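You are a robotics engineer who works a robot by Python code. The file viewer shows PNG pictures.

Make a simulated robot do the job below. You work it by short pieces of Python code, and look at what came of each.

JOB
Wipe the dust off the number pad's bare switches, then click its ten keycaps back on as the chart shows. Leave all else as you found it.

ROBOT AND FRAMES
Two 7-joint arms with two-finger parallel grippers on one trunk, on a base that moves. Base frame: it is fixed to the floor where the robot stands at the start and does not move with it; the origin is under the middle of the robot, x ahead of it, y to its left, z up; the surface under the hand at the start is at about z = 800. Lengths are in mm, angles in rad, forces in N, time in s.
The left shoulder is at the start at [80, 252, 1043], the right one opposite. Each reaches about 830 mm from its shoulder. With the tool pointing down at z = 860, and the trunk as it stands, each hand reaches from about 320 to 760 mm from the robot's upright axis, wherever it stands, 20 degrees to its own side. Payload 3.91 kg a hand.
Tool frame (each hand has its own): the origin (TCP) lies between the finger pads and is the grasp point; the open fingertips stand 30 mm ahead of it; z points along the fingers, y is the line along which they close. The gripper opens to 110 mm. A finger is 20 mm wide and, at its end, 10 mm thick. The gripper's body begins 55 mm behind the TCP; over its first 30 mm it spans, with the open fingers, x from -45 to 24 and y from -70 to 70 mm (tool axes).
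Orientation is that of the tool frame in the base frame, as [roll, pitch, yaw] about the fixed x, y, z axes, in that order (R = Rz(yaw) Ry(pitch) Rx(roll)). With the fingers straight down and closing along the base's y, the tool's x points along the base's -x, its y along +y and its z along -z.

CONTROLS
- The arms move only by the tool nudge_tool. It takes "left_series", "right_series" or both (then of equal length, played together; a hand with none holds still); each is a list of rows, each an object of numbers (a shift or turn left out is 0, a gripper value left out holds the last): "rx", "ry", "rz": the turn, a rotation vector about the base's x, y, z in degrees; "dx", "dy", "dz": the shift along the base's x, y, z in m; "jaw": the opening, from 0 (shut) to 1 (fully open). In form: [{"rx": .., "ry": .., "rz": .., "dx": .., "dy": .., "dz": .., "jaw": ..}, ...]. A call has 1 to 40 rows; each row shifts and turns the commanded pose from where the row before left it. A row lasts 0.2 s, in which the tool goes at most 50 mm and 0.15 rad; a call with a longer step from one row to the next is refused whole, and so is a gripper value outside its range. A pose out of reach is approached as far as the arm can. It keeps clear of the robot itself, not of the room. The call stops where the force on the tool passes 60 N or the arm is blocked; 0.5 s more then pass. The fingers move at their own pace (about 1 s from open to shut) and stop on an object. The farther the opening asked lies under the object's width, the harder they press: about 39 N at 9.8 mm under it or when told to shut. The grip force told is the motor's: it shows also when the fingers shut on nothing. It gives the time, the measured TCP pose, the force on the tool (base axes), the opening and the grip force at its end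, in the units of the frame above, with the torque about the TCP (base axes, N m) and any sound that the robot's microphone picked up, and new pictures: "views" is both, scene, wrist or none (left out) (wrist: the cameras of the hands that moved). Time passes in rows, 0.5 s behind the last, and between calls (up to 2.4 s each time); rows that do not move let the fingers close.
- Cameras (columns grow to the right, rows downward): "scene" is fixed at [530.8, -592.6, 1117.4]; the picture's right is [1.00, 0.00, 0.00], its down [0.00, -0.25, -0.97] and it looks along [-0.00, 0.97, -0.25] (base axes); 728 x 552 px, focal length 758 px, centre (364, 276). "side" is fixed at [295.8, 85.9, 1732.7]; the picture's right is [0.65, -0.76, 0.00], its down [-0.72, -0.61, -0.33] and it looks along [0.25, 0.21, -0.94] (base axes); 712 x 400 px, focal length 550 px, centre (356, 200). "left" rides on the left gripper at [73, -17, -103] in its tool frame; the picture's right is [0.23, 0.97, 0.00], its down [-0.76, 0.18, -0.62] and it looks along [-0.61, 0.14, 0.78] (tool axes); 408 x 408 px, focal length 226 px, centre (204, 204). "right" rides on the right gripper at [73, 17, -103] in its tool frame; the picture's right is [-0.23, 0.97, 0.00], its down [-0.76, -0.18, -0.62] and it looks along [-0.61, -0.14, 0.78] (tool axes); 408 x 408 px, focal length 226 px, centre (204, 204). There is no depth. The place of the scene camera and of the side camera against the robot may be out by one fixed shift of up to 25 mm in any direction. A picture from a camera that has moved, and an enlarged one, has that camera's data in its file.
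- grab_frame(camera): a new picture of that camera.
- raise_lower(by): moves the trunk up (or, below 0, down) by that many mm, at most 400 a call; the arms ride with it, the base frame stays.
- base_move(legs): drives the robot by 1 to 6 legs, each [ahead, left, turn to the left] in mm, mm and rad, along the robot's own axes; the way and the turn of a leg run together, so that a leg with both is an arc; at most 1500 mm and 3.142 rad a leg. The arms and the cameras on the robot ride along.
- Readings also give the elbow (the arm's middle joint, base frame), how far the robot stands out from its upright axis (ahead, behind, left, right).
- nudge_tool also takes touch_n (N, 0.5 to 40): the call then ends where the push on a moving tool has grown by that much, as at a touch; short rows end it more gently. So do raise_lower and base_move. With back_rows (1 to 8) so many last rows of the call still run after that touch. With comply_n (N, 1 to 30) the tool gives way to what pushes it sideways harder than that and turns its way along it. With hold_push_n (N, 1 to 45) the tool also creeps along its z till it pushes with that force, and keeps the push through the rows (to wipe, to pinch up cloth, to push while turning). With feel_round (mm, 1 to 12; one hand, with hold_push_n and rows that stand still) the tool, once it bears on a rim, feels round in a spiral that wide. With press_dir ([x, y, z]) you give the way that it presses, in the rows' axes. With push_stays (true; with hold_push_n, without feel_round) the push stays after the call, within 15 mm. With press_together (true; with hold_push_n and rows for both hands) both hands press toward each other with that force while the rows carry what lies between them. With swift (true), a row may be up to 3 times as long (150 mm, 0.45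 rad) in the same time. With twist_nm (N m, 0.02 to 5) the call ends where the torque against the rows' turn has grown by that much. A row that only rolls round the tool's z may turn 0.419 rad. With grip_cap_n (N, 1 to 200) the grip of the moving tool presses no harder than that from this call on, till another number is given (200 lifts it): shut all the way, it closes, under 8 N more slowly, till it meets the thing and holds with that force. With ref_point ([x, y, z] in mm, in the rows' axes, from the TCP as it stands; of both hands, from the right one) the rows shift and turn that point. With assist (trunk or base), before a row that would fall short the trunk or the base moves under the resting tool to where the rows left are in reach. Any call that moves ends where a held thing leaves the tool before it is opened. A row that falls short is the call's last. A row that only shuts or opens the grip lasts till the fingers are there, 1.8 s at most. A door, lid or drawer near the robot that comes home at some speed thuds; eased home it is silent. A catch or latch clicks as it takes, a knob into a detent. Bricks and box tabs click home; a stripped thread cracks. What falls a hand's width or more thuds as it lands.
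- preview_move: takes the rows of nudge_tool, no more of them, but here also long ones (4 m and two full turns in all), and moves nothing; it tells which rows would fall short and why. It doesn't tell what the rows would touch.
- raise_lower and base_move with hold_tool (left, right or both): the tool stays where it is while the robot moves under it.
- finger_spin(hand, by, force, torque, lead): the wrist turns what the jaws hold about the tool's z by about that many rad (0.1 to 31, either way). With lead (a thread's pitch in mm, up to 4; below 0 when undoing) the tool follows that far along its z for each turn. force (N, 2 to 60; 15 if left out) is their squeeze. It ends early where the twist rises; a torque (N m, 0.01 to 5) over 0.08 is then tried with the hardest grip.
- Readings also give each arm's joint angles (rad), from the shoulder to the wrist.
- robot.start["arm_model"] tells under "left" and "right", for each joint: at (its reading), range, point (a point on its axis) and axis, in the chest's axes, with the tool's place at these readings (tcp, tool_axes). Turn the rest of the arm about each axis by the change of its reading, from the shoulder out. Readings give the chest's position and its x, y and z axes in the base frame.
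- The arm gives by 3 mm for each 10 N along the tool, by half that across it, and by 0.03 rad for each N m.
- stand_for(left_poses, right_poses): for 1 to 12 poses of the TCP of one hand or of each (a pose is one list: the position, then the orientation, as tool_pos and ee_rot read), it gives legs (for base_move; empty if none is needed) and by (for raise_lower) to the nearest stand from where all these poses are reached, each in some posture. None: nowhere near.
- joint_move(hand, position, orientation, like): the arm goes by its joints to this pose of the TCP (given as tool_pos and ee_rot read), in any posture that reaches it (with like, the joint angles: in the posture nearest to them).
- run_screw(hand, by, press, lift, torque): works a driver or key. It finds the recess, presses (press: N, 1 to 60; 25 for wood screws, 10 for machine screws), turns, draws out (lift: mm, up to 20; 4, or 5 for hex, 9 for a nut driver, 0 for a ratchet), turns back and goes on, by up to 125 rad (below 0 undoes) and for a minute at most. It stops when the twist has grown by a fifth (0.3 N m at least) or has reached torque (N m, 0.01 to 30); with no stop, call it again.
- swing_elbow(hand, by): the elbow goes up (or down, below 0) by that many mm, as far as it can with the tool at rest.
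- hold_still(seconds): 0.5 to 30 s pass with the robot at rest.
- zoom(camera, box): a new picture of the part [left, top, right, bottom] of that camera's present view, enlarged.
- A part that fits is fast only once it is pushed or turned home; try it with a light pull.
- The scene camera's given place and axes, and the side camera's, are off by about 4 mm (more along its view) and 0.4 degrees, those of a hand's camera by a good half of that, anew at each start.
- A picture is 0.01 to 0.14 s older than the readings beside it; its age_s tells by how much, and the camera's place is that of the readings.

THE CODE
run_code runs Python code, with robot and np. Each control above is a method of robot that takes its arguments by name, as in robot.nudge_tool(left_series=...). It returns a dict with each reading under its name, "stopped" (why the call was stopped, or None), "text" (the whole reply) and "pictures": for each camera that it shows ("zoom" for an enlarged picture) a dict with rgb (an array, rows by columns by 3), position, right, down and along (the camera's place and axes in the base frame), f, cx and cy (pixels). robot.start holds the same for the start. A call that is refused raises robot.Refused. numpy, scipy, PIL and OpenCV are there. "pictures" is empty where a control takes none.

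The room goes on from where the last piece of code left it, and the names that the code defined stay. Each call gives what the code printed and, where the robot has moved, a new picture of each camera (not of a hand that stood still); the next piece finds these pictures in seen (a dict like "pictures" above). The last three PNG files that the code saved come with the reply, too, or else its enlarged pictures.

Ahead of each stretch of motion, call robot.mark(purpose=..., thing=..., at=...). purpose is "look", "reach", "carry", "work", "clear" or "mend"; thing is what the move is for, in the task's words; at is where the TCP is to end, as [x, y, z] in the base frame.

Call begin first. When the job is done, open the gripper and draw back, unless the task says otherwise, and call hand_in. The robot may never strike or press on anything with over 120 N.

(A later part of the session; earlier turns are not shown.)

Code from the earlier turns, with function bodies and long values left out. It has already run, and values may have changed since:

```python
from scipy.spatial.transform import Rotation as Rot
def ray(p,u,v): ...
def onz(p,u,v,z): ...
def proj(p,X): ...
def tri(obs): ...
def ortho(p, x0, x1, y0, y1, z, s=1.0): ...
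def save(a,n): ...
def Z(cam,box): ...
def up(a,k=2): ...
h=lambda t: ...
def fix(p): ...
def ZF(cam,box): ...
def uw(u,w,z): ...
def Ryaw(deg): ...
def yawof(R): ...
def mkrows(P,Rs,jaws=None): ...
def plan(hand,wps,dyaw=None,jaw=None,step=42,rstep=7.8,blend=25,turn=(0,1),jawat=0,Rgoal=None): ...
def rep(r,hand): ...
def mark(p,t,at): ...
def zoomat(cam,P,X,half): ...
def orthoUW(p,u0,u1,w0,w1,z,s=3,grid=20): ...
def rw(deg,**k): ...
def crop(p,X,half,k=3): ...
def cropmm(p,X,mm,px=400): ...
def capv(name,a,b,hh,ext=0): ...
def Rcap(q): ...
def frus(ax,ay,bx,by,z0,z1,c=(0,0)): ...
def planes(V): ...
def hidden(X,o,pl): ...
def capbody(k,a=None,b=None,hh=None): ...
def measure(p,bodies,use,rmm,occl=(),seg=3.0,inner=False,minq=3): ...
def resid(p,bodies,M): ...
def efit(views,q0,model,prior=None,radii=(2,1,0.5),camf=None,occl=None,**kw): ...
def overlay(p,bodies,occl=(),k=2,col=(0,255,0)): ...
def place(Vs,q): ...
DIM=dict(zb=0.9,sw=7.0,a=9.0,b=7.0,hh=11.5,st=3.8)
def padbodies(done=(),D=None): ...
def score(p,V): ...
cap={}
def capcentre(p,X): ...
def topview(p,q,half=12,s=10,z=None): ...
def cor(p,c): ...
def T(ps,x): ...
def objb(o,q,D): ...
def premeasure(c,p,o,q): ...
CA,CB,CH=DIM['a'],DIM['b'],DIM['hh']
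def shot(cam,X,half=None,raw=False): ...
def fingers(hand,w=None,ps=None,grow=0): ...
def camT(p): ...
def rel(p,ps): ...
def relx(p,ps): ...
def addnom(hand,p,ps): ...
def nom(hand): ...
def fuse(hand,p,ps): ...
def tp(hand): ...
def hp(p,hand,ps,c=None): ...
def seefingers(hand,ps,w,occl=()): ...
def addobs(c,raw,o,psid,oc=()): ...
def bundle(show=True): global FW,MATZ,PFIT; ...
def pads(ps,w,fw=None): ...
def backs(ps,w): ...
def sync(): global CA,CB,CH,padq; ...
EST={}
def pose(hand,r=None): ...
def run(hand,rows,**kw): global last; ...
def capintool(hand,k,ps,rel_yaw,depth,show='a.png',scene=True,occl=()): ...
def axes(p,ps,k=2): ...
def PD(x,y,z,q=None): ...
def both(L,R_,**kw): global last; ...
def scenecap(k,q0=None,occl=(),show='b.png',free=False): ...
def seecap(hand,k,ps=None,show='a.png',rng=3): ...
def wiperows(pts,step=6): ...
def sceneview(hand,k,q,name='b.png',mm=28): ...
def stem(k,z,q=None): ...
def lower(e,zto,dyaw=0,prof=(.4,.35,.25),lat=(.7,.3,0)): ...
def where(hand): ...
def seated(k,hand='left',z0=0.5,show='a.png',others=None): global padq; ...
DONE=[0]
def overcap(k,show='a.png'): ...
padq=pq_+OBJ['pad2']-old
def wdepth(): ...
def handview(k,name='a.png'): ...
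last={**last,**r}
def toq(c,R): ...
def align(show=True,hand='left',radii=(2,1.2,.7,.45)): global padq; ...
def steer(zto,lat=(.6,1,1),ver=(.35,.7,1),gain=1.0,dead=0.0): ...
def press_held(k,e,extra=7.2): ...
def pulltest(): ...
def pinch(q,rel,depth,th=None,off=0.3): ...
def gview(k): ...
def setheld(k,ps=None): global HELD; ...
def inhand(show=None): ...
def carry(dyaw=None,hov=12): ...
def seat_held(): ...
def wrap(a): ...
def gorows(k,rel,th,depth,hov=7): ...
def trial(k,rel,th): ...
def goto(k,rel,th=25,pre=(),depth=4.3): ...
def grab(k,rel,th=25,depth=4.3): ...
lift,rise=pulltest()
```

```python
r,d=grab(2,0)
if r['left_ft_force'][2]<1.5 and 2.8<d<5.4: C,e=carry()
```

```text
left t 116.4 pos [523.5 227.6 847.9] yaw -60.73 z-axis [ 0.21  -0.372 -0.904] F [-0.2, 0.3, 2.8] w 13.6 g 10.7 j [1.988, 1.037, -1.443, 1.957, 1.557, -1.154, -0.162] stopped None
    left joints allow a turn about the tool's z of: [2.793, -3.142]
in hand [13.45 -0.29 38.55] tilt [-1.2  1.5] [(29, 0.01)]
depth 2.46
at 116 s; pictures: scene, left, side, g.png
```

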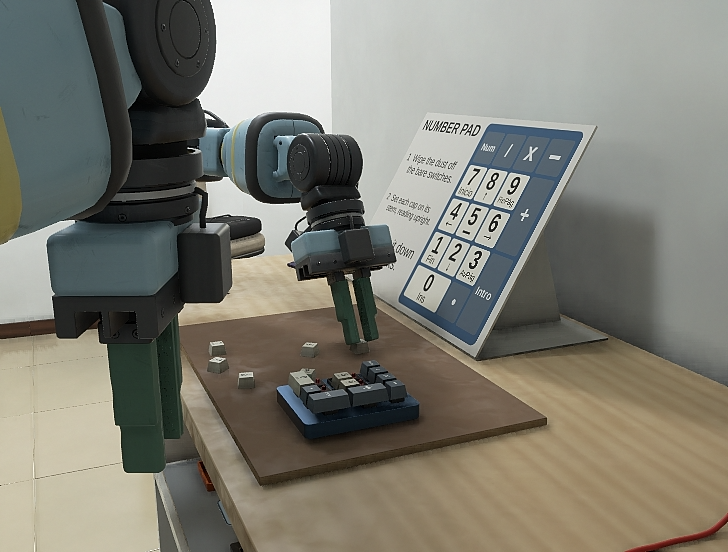

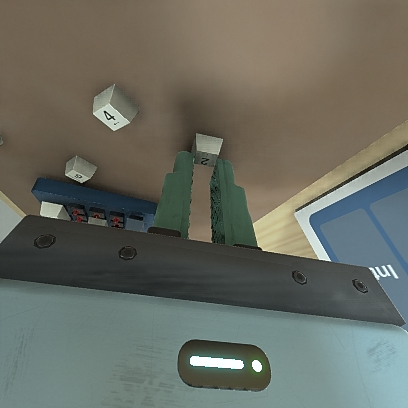

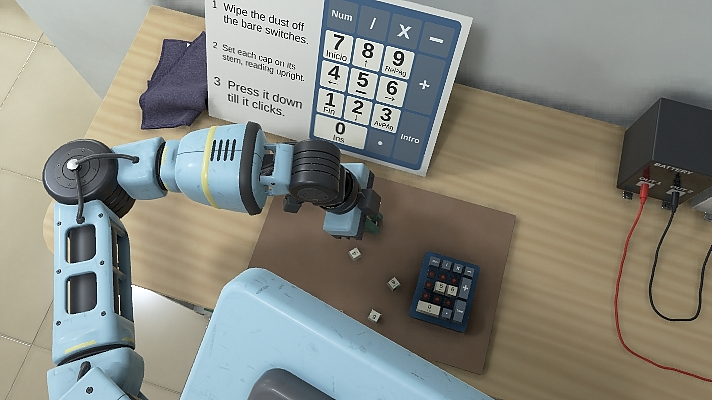

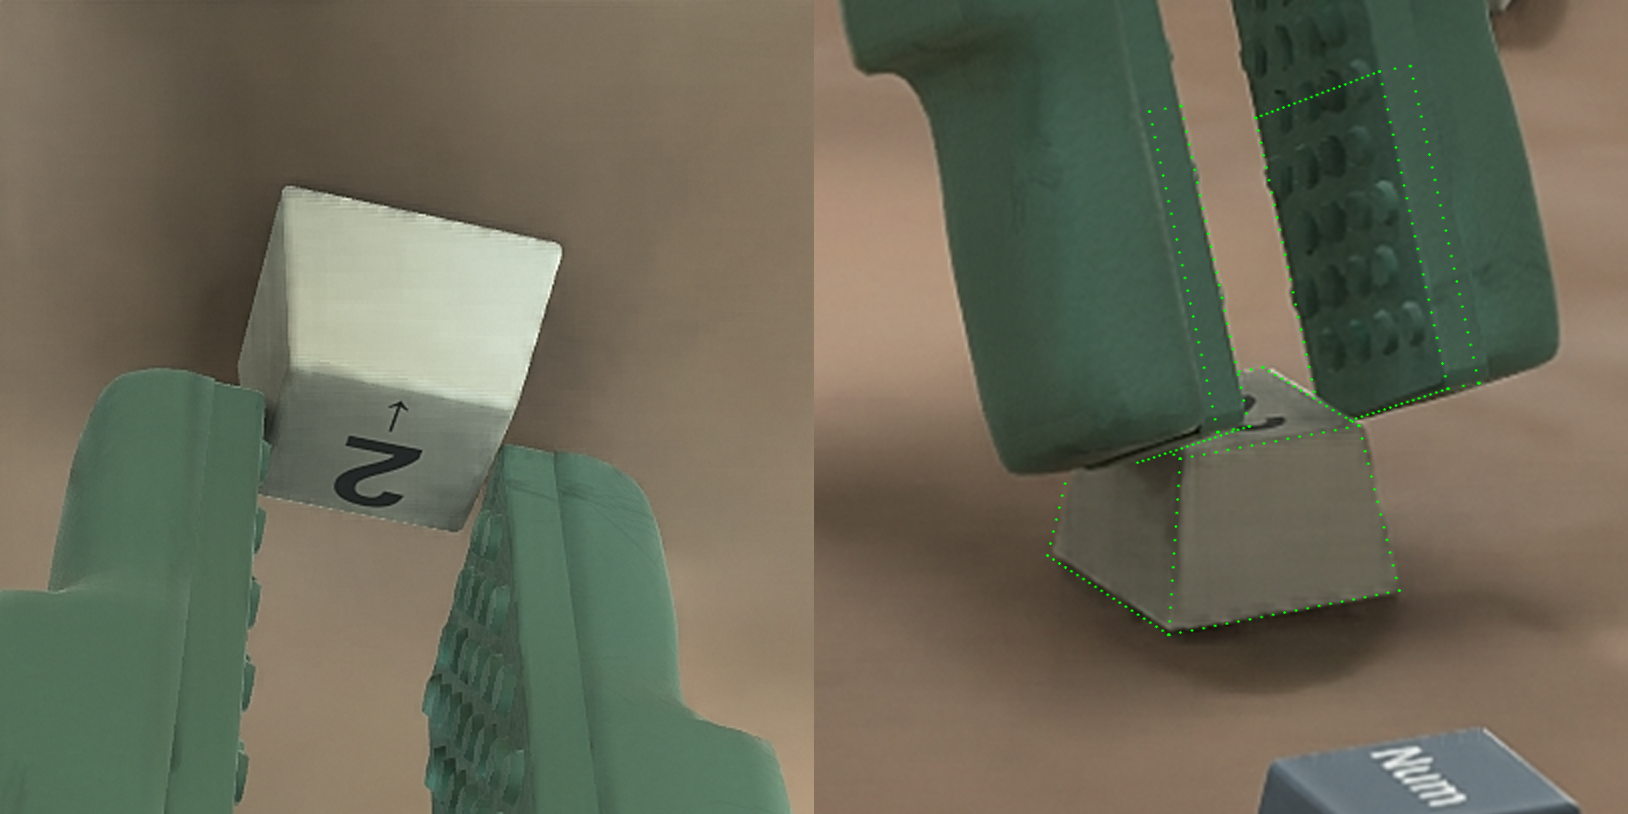

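```python
mark('carry','keycap 2',stem(2,868))
r=run('left',[{},{},{},dict(dz=.0015),dict(dz=.0014),{},{}]);print(r.get('left_mean force'));gview(2)
if not r['stopped']: Rk=HELD['R'];inhand();HELD['R']=Rk
```

```text
left t 117.9 pos [523.  228.3 849.9] yaw -60.87 z-axis [ 0.207 -0.371 -0.905] F [-0.6, 0.8, -1.2] w 13.6 g 10.3 j [1.991, 1.04, -1.44, 1.958, 1.562, -1.159, -0.162] stopped None
    left joints allow a turn about the tool's z of: [2.793, -3.142]
[0.6, 0.06, -0.12]
in hand [13.44 -0.28 38.58] tilt [-1.3  1.5] [(29, 0.014)]
at 118 s; pictures: scene, side, g.png
```

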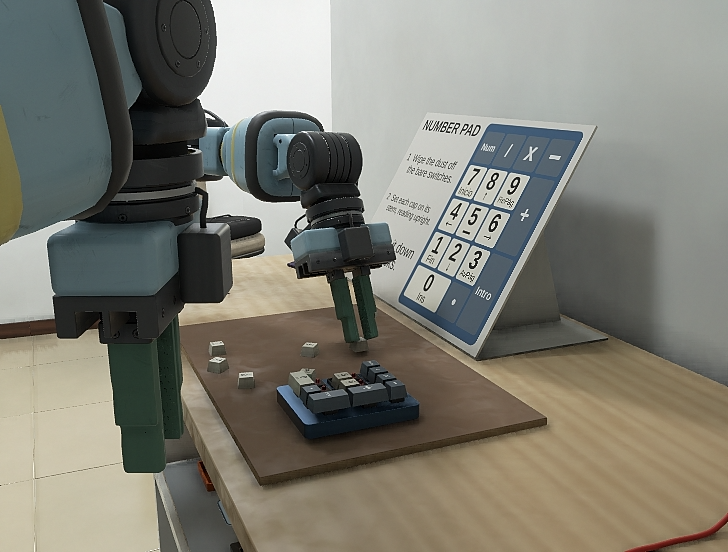

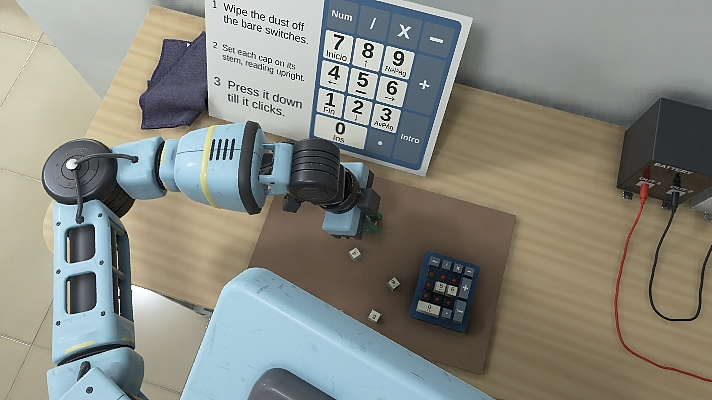

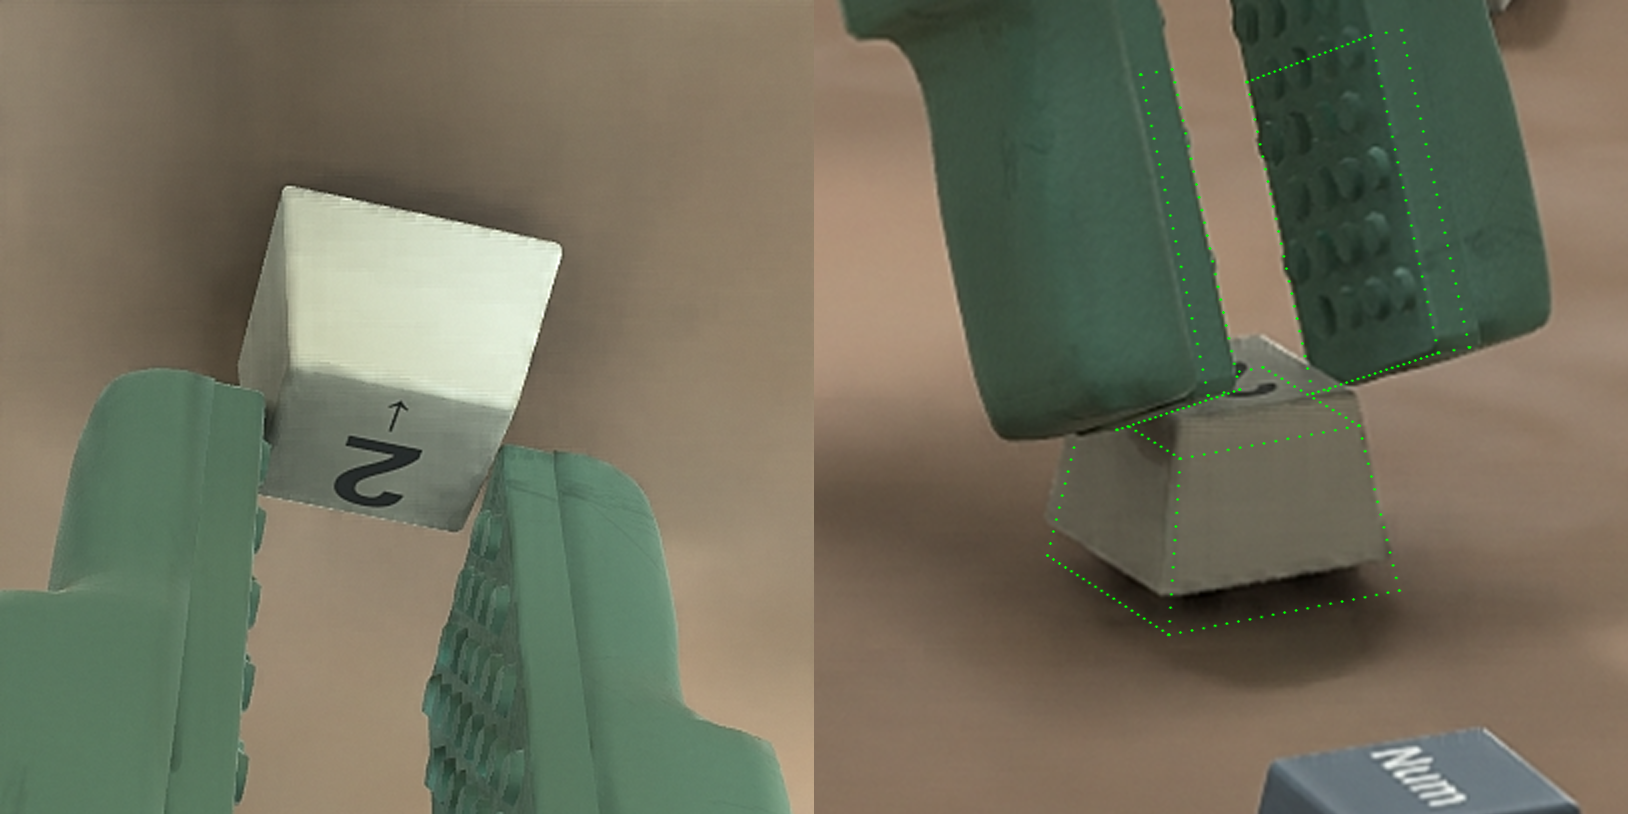

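```python
C,e=carry()
```

```text
left t 121.0 pos [490.1  57.6 881.4] yaw 23.24 z-axis [ 0.391  0.172 -0.904] F [0.3, -0.3, 0.4] w 13.6 g 10.4 j [2.21, 0.335, -1.609, 1.963, 1.22, -1.73, 2.007] stopped None
    left joints allow a turn about the tool's z of: [5.061, -1.047]
fit [(105, 0.036), (242, 0.048), (259, 0.037)] cap edges [(22, [0.04, 0.09]), (20, [0.04, 0.08])] tool shift [ 0.29  0.51 -1.29] pad [511.47  66.73 828.25  23.24] 
 cap in tool [13.58 -0.27 38.52] tilt [-0.91  0.52] | off seat (up,left,z) [ 0.18  0.42 10.59] yaw off -0.52
at 121 s; pictures: scene, left, side, a.png
```

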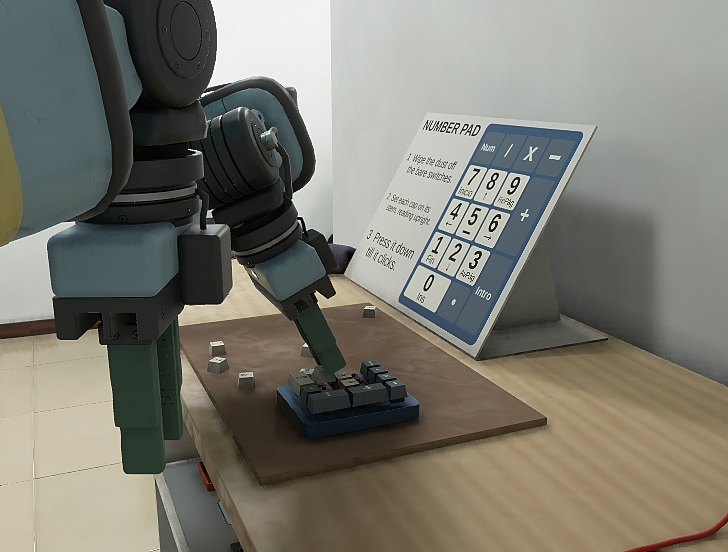

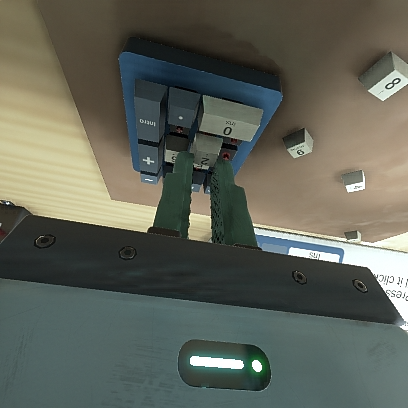

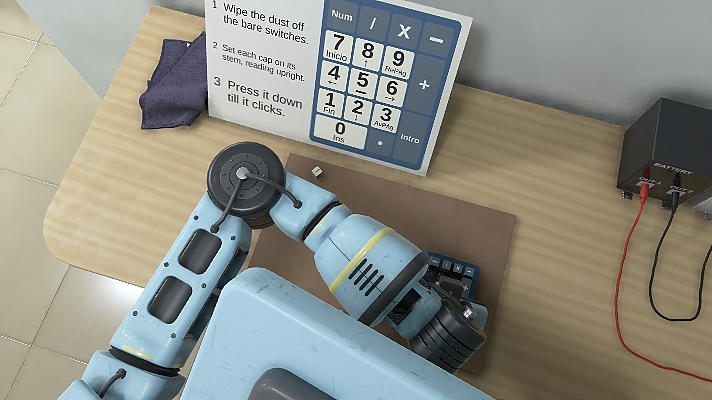

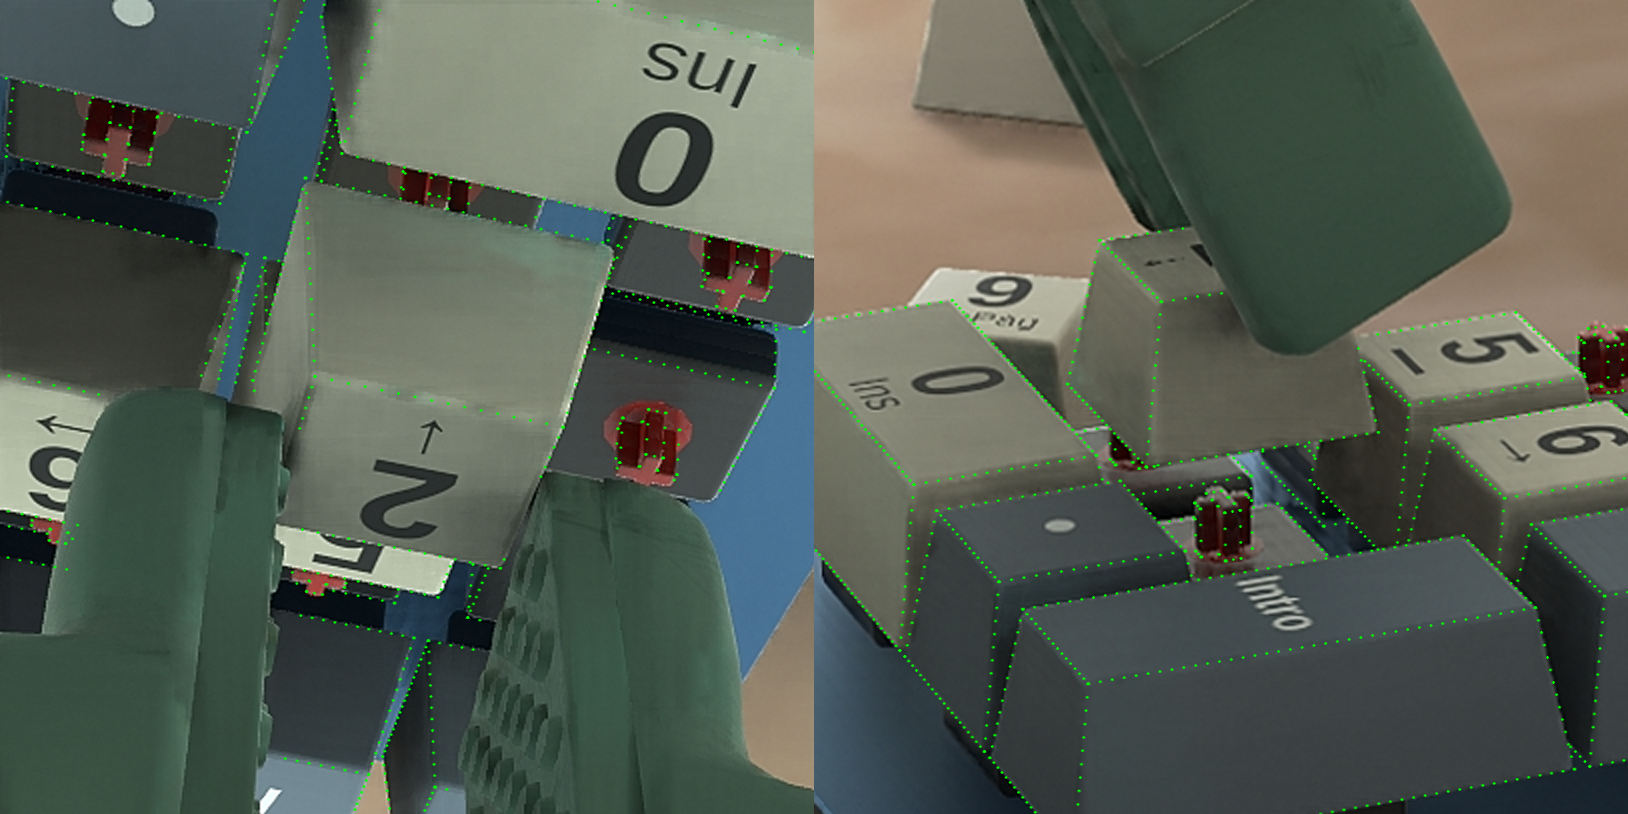

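```python
cap[9],_=seecap('left',9,show=None);cap[8],_=seecap('left',8,show=None);C,e=align(show=False)
r=seat_held()
```

```text
cap 9 [471.13 130.04  77.77] moved by [ 0.13  2.54 -2.23] [(30, 0.036)]
cap 8 [408.94 120.   189.89] moved by [ 0.02  0.23 -0.05] [(25, 0.018)]
fit [(101, 0.034), (242, 0.049), (259, 0.037)] cap edges [(21, [0.03, 0.1]), (20, [0.04, 0.07])] tool shift [ 0.3   0.24 -0.5 ] pad [511.47  66.74 828.25  23.25] 
 cap in tool [13.57 -0.27 38.54] tilt [-0.94  0.44] | off seat (up,left,z) [ 0.19  0.42 10.58] yaw off -0.56
left t 121.9 pos [490.4  57.6 876. ] yaw 23.12 z-axis [ 0.389  0.17  -0.905] F [0.2, 1.0, -0.4] w 13.6 g 11.0 j [2.199, 0.333, -1.616, 1.96, 1.208, -1.723, 2.007] stopped None
    left joints allow a turn about the tool's z of: [5.061, -1.047]
fit [(85, 0.022), (232, 0.049), (238, 0.034)] cap edges [(15, [0.01, 0.02]), (13, [0.01, 0.05])] tool shift [ 0.64  0.11 -0.5 ] pad [511.48  66.74 828.25  23.23] 
 cap in tool [13.51 -0.27 38.59] tilt [-1.16 -0.14] | off seat (up,left,z) [ 0.39 -0.57  6.05] yaw off -0.63
left t 122.8 pos [489.5  57.2 871.2] yaw 23.12 z-axis [ 0.389  0.17  -0.905] F [0.4, -0.4, -0.5] w 13.6 g 10.5 j [2.19, 0.333, -1.621, 1.962, 1.199, -1.719, 2.012] stopped None
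    left joints allow a turn about the tool's z of: [5.061, -1.047]
fit [(77, 0.03), (218, 0.055), (227, 0.037)] cap edges [(13, [0.01, 0.03]), (11, [0.03, 0.11])] tool shift [ 1.06  0.57 -0.42] pad [511.47  66.71 828.25  23.21] 
 cap in tool [13.5  -0.26 38.54] tilt [-0.75  0.37] | off seat (up,left,z) [-0.14 -0.17  1.68] yaw off -0.56
left t 124.3 pos [489.2  57.9 868.3] yaw 23.37 z-axis [ 0.396  0.172 -0.902] F [0.7, 1.4, 12.9] w 14.3 g 11.7 j [2.183, 0.333, -1.625, 1.963, 1.185, -1.719, 2.018] stopped None
    left joints allow a turn about the tool's z of: [5.061, -1.047] | heard: snap
F [ 0.7  1.4 12.9] torque [0.05, -0.04, 0.02] bears at (up,left) 1.5 -0.1
fit [(81, 0.01), (208, 0.056), (214, 0.03)] cap edges [(17, [0.01, 0.01]), (3, [0.0, 0.01])] tool shift [ 0.41  0.03 -0.55] pad [511.46  66.69 828.25  23.27] 
 cap in tool [13.06 -0.12 37.32] tilt [-0.2   1.04] | off seat (up,left,z) [-0.13 -0.01  0.04] yaw off -0.39
at 124 s; pictures: scene, left, side, a.png
```

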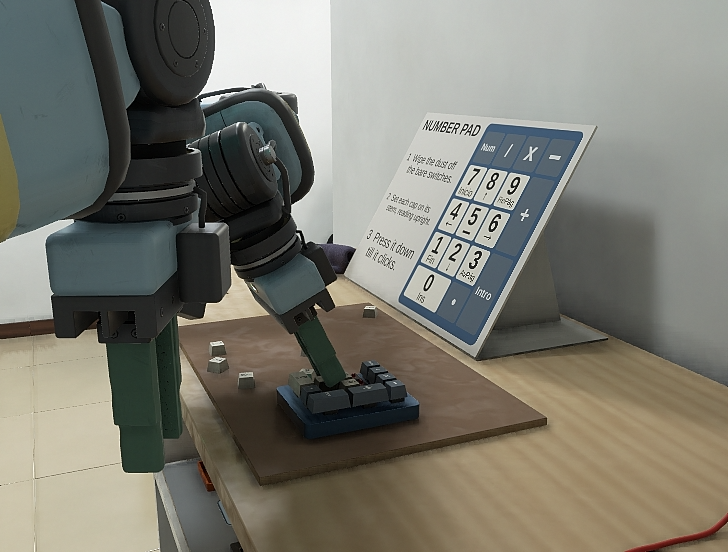

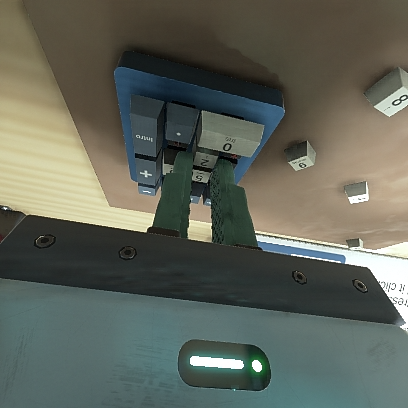

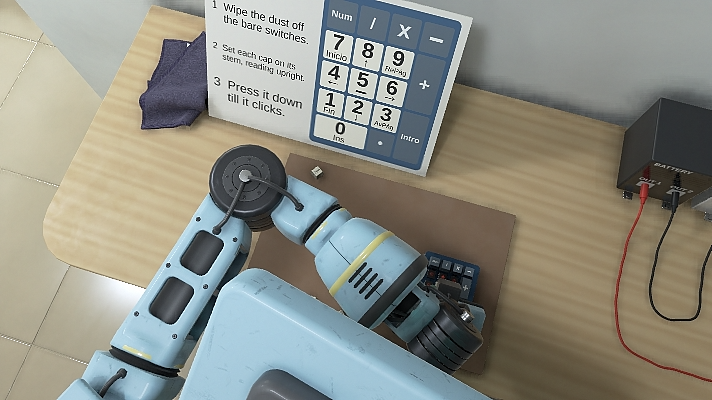

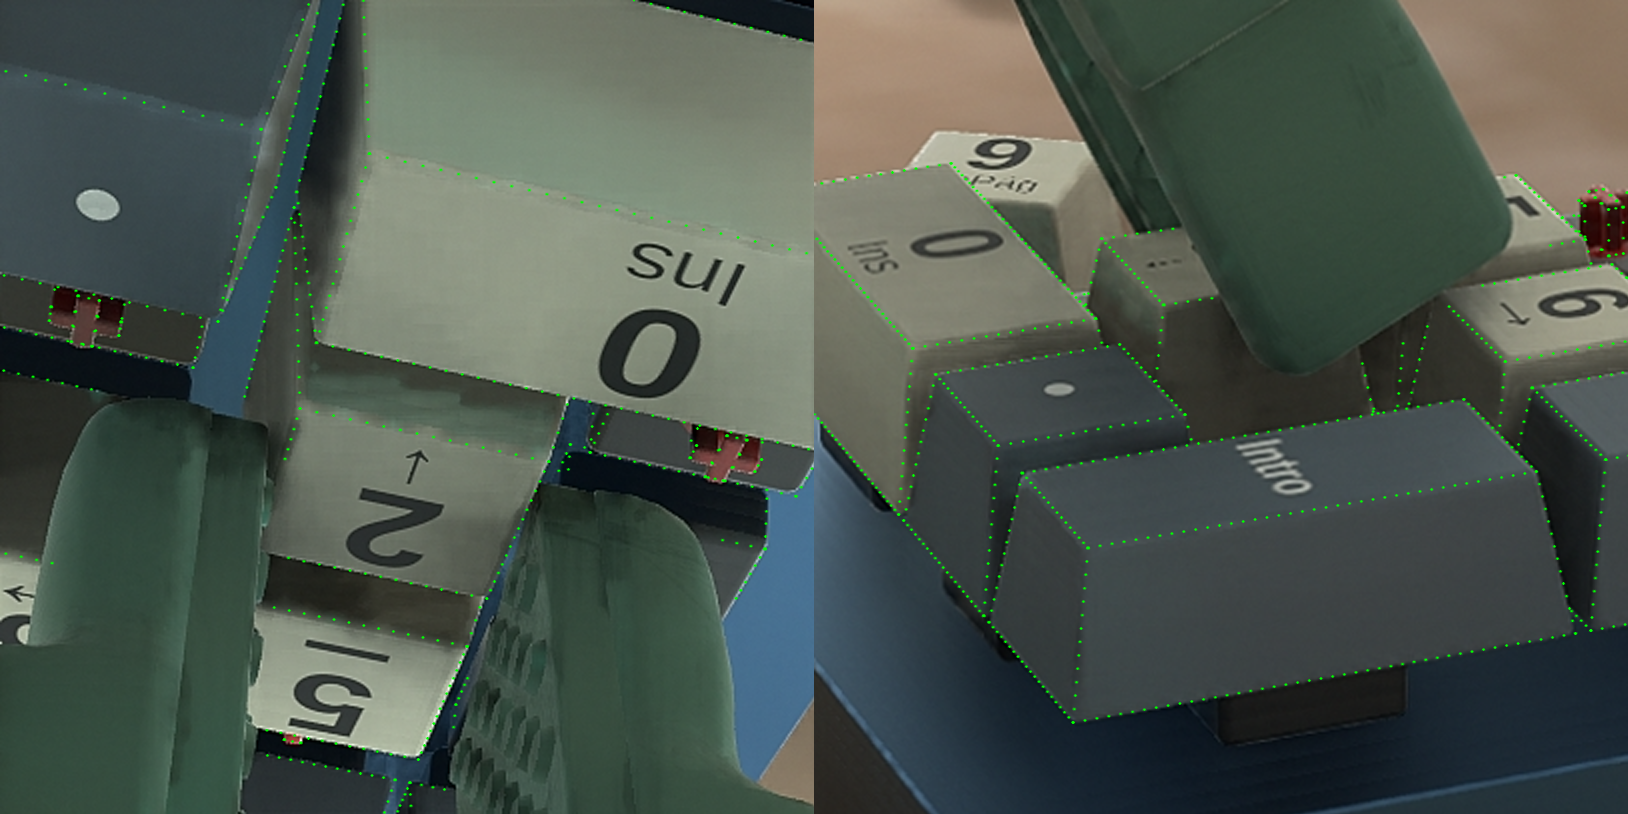

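```python
def grab(k,rel,th=25,depth=4.0):
    P,R=pinch(cap[k],rel,depth,th)
    r=run('left',plan('left',[P],Rgoal=R,step=6)+[{},dict(jaw=0),{}],grip_cap_n=12)
    setheld(k);Rk=HELD['R'];inhand();HELD['R']=Rk
    ps=EST['left'];d=T(ps,HELD['t'])[2]+CH-T(ps,(10,0,30))[2];print('depth %.2f'%d);gview(k);return r,d
lift,rise=pulltest();pull=last['left_ft_force'][2]
if rise<0.5 and (pull<-1 or lift>.3):
    DONE.append(2);r=goto(4,90,22,[dict(dz=-max(lift,0)/1000,jaw=19/110),{}]);overcap(4)
```

```text
left t 125.0 pos [489.4  58.  868.5] yaw 23.26 z-axis [ 0.388  0.172 -0.906] F [-0.3, 0.3, -4.3] w 14.3 g 12.0 j [2.183, 0.333, -1.621, 1.963, 1.192, -1.721, 2.012] stopped None
    left joints allow a turn about the tool's z of: [5.061, -1.047]
pull: pad rose 0.04 at the key, cap rose -0.03 off the pad 2
left t 126.2 pos [490.1  56.7 868.5] yaw 23.21 z-axis [ 0.389  0.17  -0.906] F [0.6, 0.6, -0.8] w 18.8 g 0.2 j [2.183, 0.335, -1.62, 1.963, 1.192, -1.721, 2.011] stopped None
    left joints allow a turn about the tool's z of: [5.061, -1.047]
left t 128.4 pos [467.8 210.5 859.4] yaw 72.92 z-axis [ 0.112  0.357 -0.927] F [0.1, 0.2, 0.0] w 24.1 g 0.0 j [2.278, 0.668, -1.756, 2.053, 1.428, -1.768, 2.641] stopped None
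    left joints allow a turn about the tool's z of: [5.585, -0.349]
cap 4 [469.05 212.12 162.7 ] moved by [ 1.26 -0.48 -0.15] [(30, 0.035)]
fit [(24, 0.038), (41, 0.044)] tool shift [-0.68  0.28  0.09] tips from cap top (cap axes) [-0.05 -8.96 11.26]
at 128 s; pictures: scene, left, side, a.png
```

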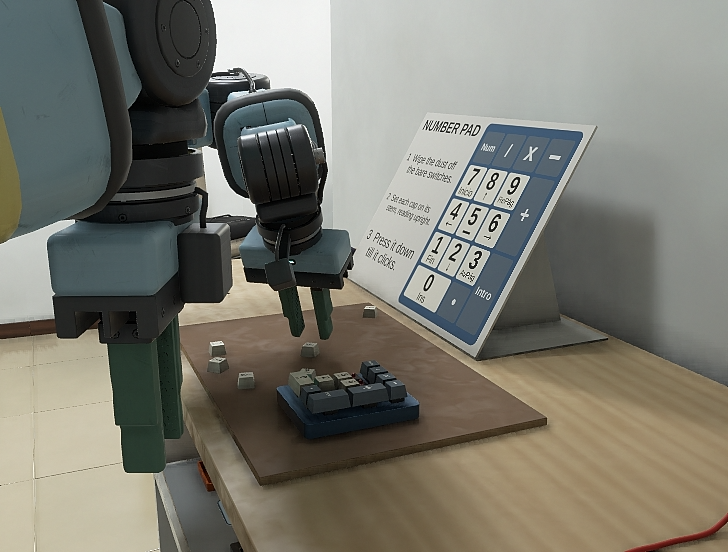

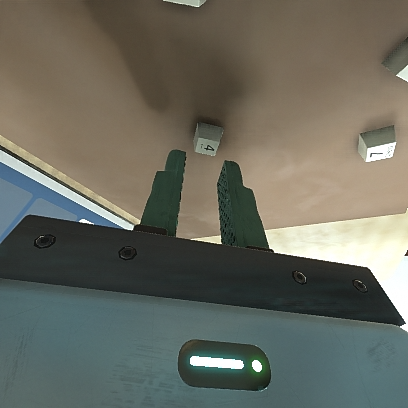

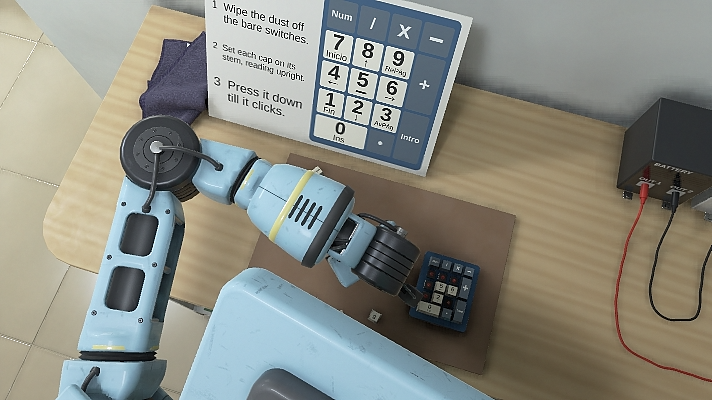

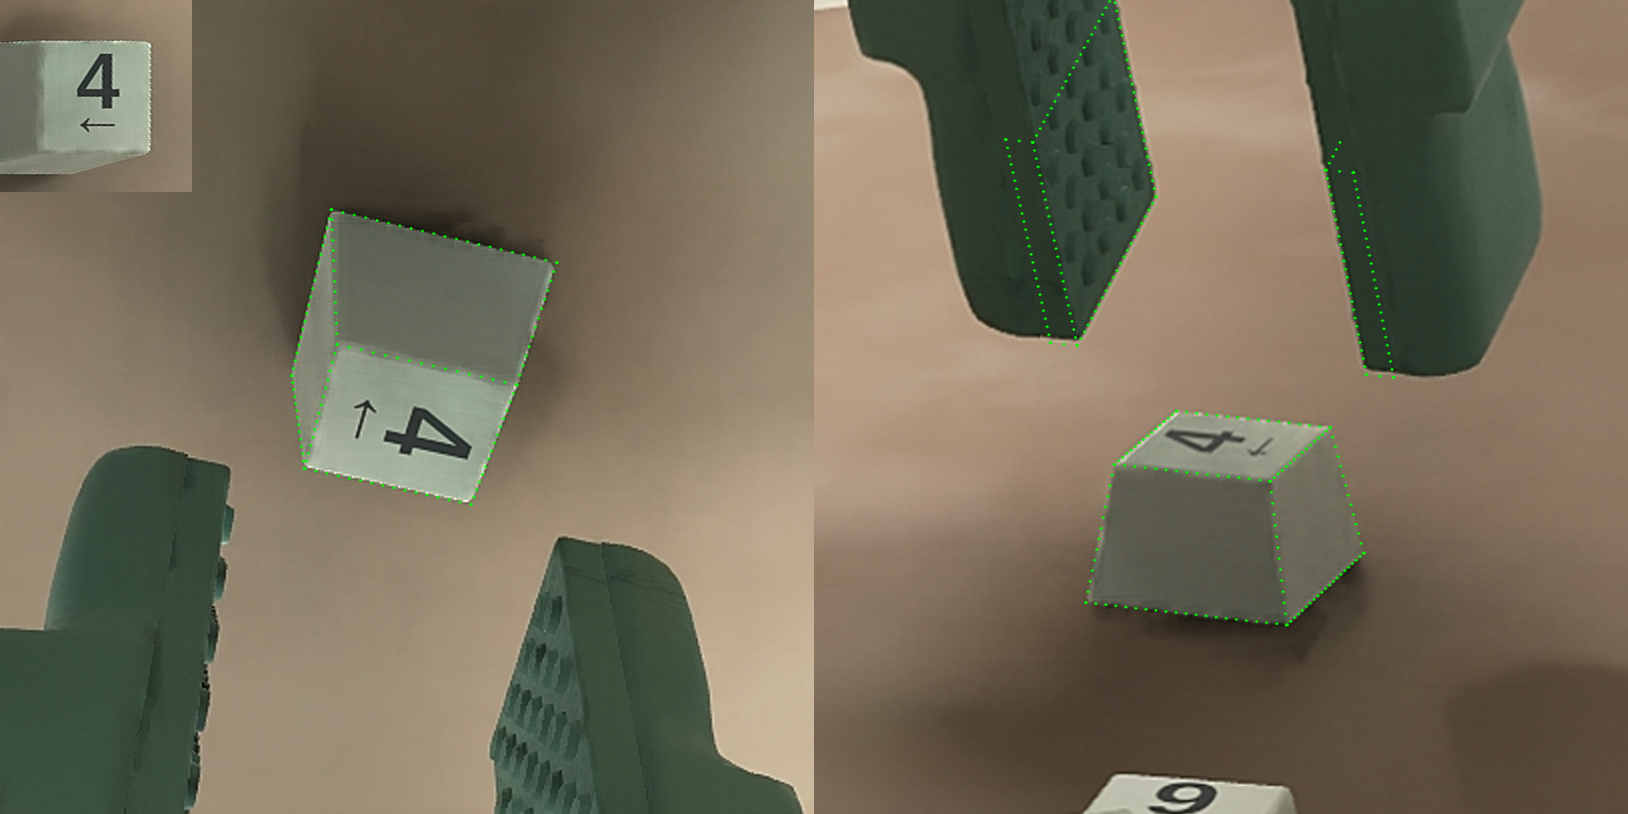

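```python
r,d=grab(4,90,22,3.4)
if r['left_ft_force'][2]<1.8 and 2<d<4.8: C,e=carry()
```

```text
left t 130.3 pos [468.4 209.  848.5] yaw 72.96 z-axis [ 0.11   0.358 -0.927] F [0.9, -0.5, 0.3] w 14.2 g 11.0 j [2.257, 0.663, -1.765, 2.051, 1.405, -1.756, 2.646] stopped None
    left joints allow a turn about the tool's z of: [5.585, -0.349]
in hand [11.86 -0.27 38.37] tilt [1.2 1.5] [(34, 0.013)]
depth 3.21
left t 134.8 pos [503.2  87.8 879.9] yaw -66.60 z-axis [ 0.145 -0.345 -0.928] F [-0.9, -0.3, 0.0] w 14.1 g 10.6 j [2.244, 0.681, -1.649, 1.957, 1.587, -1.145, 0.122] stopped None
    left joints allow a turn about the tool's z of: [2.967, -2.793]
fit [(83, 0.031), (212, 0.064), (282, 0.034)] cap edges [(26, [0.02, 0.06]), (23, [0.04, 0.06])] tool shift [-0.18  0.51 -0.1 ] pad [511.44  66.72 828.25  23.28] 
 cap in tool [11.87 -0.27 38.44] tilt [0.37 1.33] | off seat (up,left,z) [ 0.44  0.89 11.33] yaw off -1.33
at 135 s; pictures: scene, left, side, g.png, a.png
```

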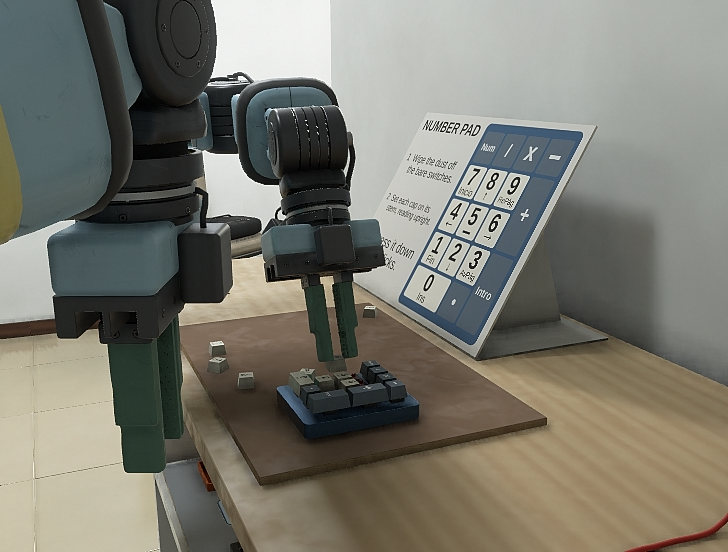

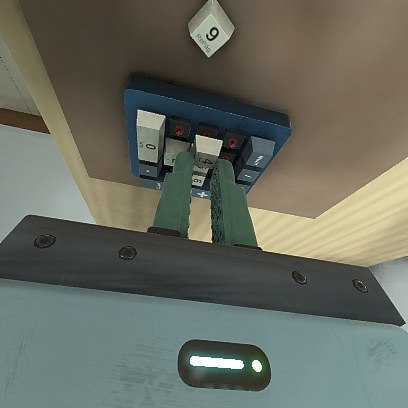

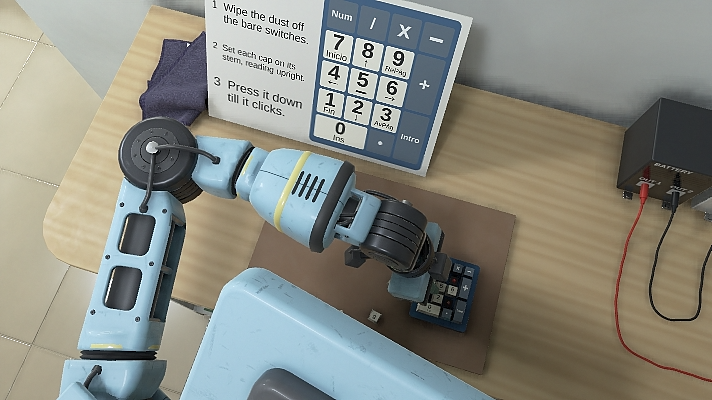

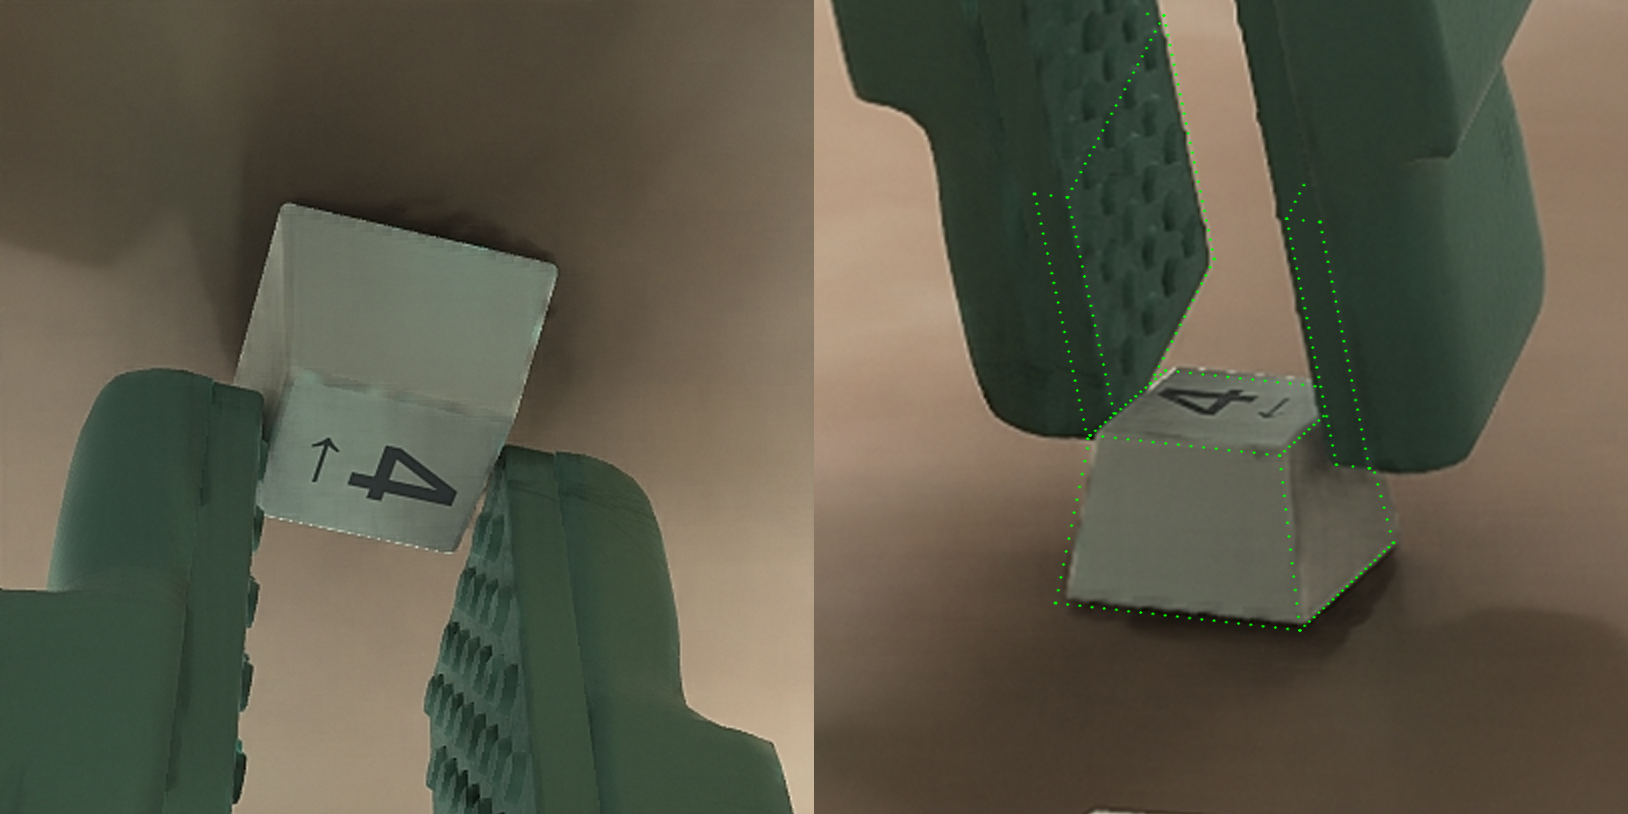

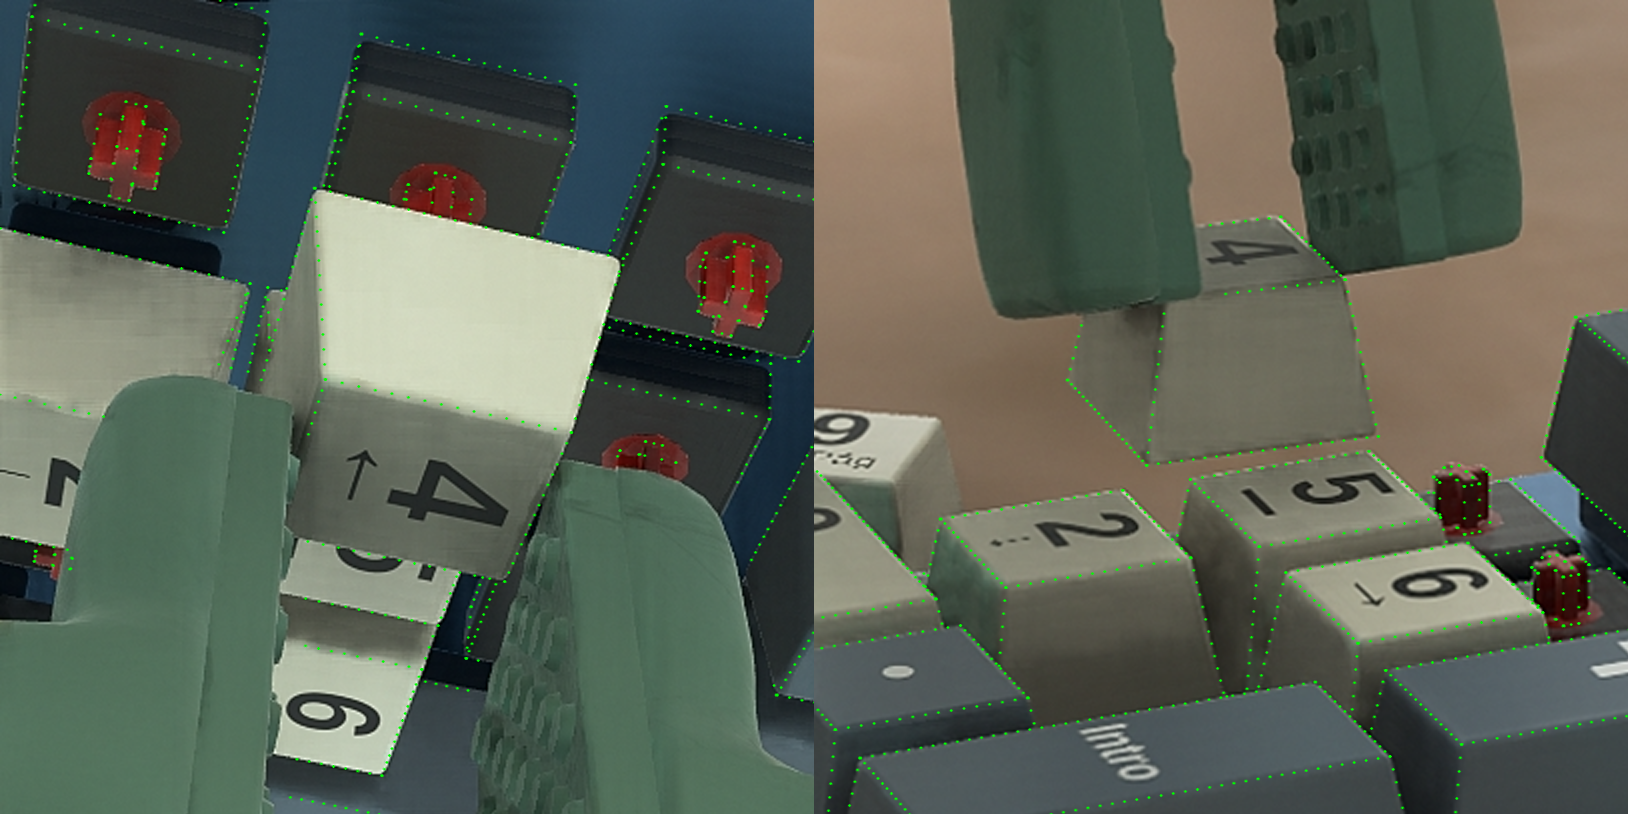

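```python
r=seat_held()
```

```text
left t 135.7 pos [502.5  86.5 875.5] yaw -65.33 z-axis [ 0.174 -0.339 -0.925] F [-0.1, -1.1, 0.7] w 14.1 g 10.9 j [2.236, 0.681, -1.662, 1.979, 1.534, -1.127, 0.173] stopped None
    left joints allow a turn about the tool's z of: [3.142, -2.793]
fit [(78, 0.027), (194, 0.103), (255, 0.03)] cap edges [(26, [0.02, 0.04]), (10, [0.05, 0.12])] tool shift [ 0.56  0.8  -0.92] pad [511.45  66.71 828.25  23.27] 
 cap in tool [11.99 -0.25 38.48] tilt [1.05 0.16] | off seat (up,left,z) [ 0.1  -0.2   4.88] yaw off 0.11
left t 136.6 pos [501.1  87.5 871.8] yaw -65.21 z-axis [ 0.176 -0.342 -0.923] F [1.7, 0.2, 0.4] w 14.1 g 10.8 j [2.231, 0.682, -1.663, 1.983, 1.525, -1.124, 0.176] stopped None
    left joints allow a turn about the tool's z of: [3.142, -2.793]
fit [(74, 0.016), (189, 0.097), (252, 0.029)] cap edges [(26, [0.01, 0.02]), (8, [0.03, 0.27])] tool shift [ 0.37  0.42 -0.51] pad [511.45  66.69 828.25  23.3 ] 
 cap in tool [11.95 -0.25 38.39] tilt [0.42 0.09] | off seat (up,left,z) [-0.42 -0.28  2.32] yaw off 0.21
left t 138.1 pos [500.9  87.8 867.5] yaw -65.38 z-axis [ 0.181 -0.344 -0.922] F [-0.5, 1.7, 13.7] w 14.3 g 12.6 j [2.238, 0.682, -1.682, 1.983, 1.518, -1.103, 0.176] stopped None
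    left joints allow a turn about the tool's z of: [3.142, -2.793] | heard: snap
F [-0.5  1.7 13.7] torque [-0.03, 0.01, -0.01] bears at (up,left) -2.0 -5.7
fit [(55, 0.014), (181, 0.097), (241, 0.028)] cap edges [(20, [0.01, 0.04]), (3, [0.33, 0.34])] tool shift [ 1.27 -0.06  0.23] pad [511.35  66.71 828.25  23.36] 
 cap in tool [10.88 -0.2  38.64] tilt [-1.82  1.19] | off seat (up,left,z) [ 0.21 -1.18 -0.87] yaw off -0.85
at 138 s; pictures: scene, left, side, a.png
```

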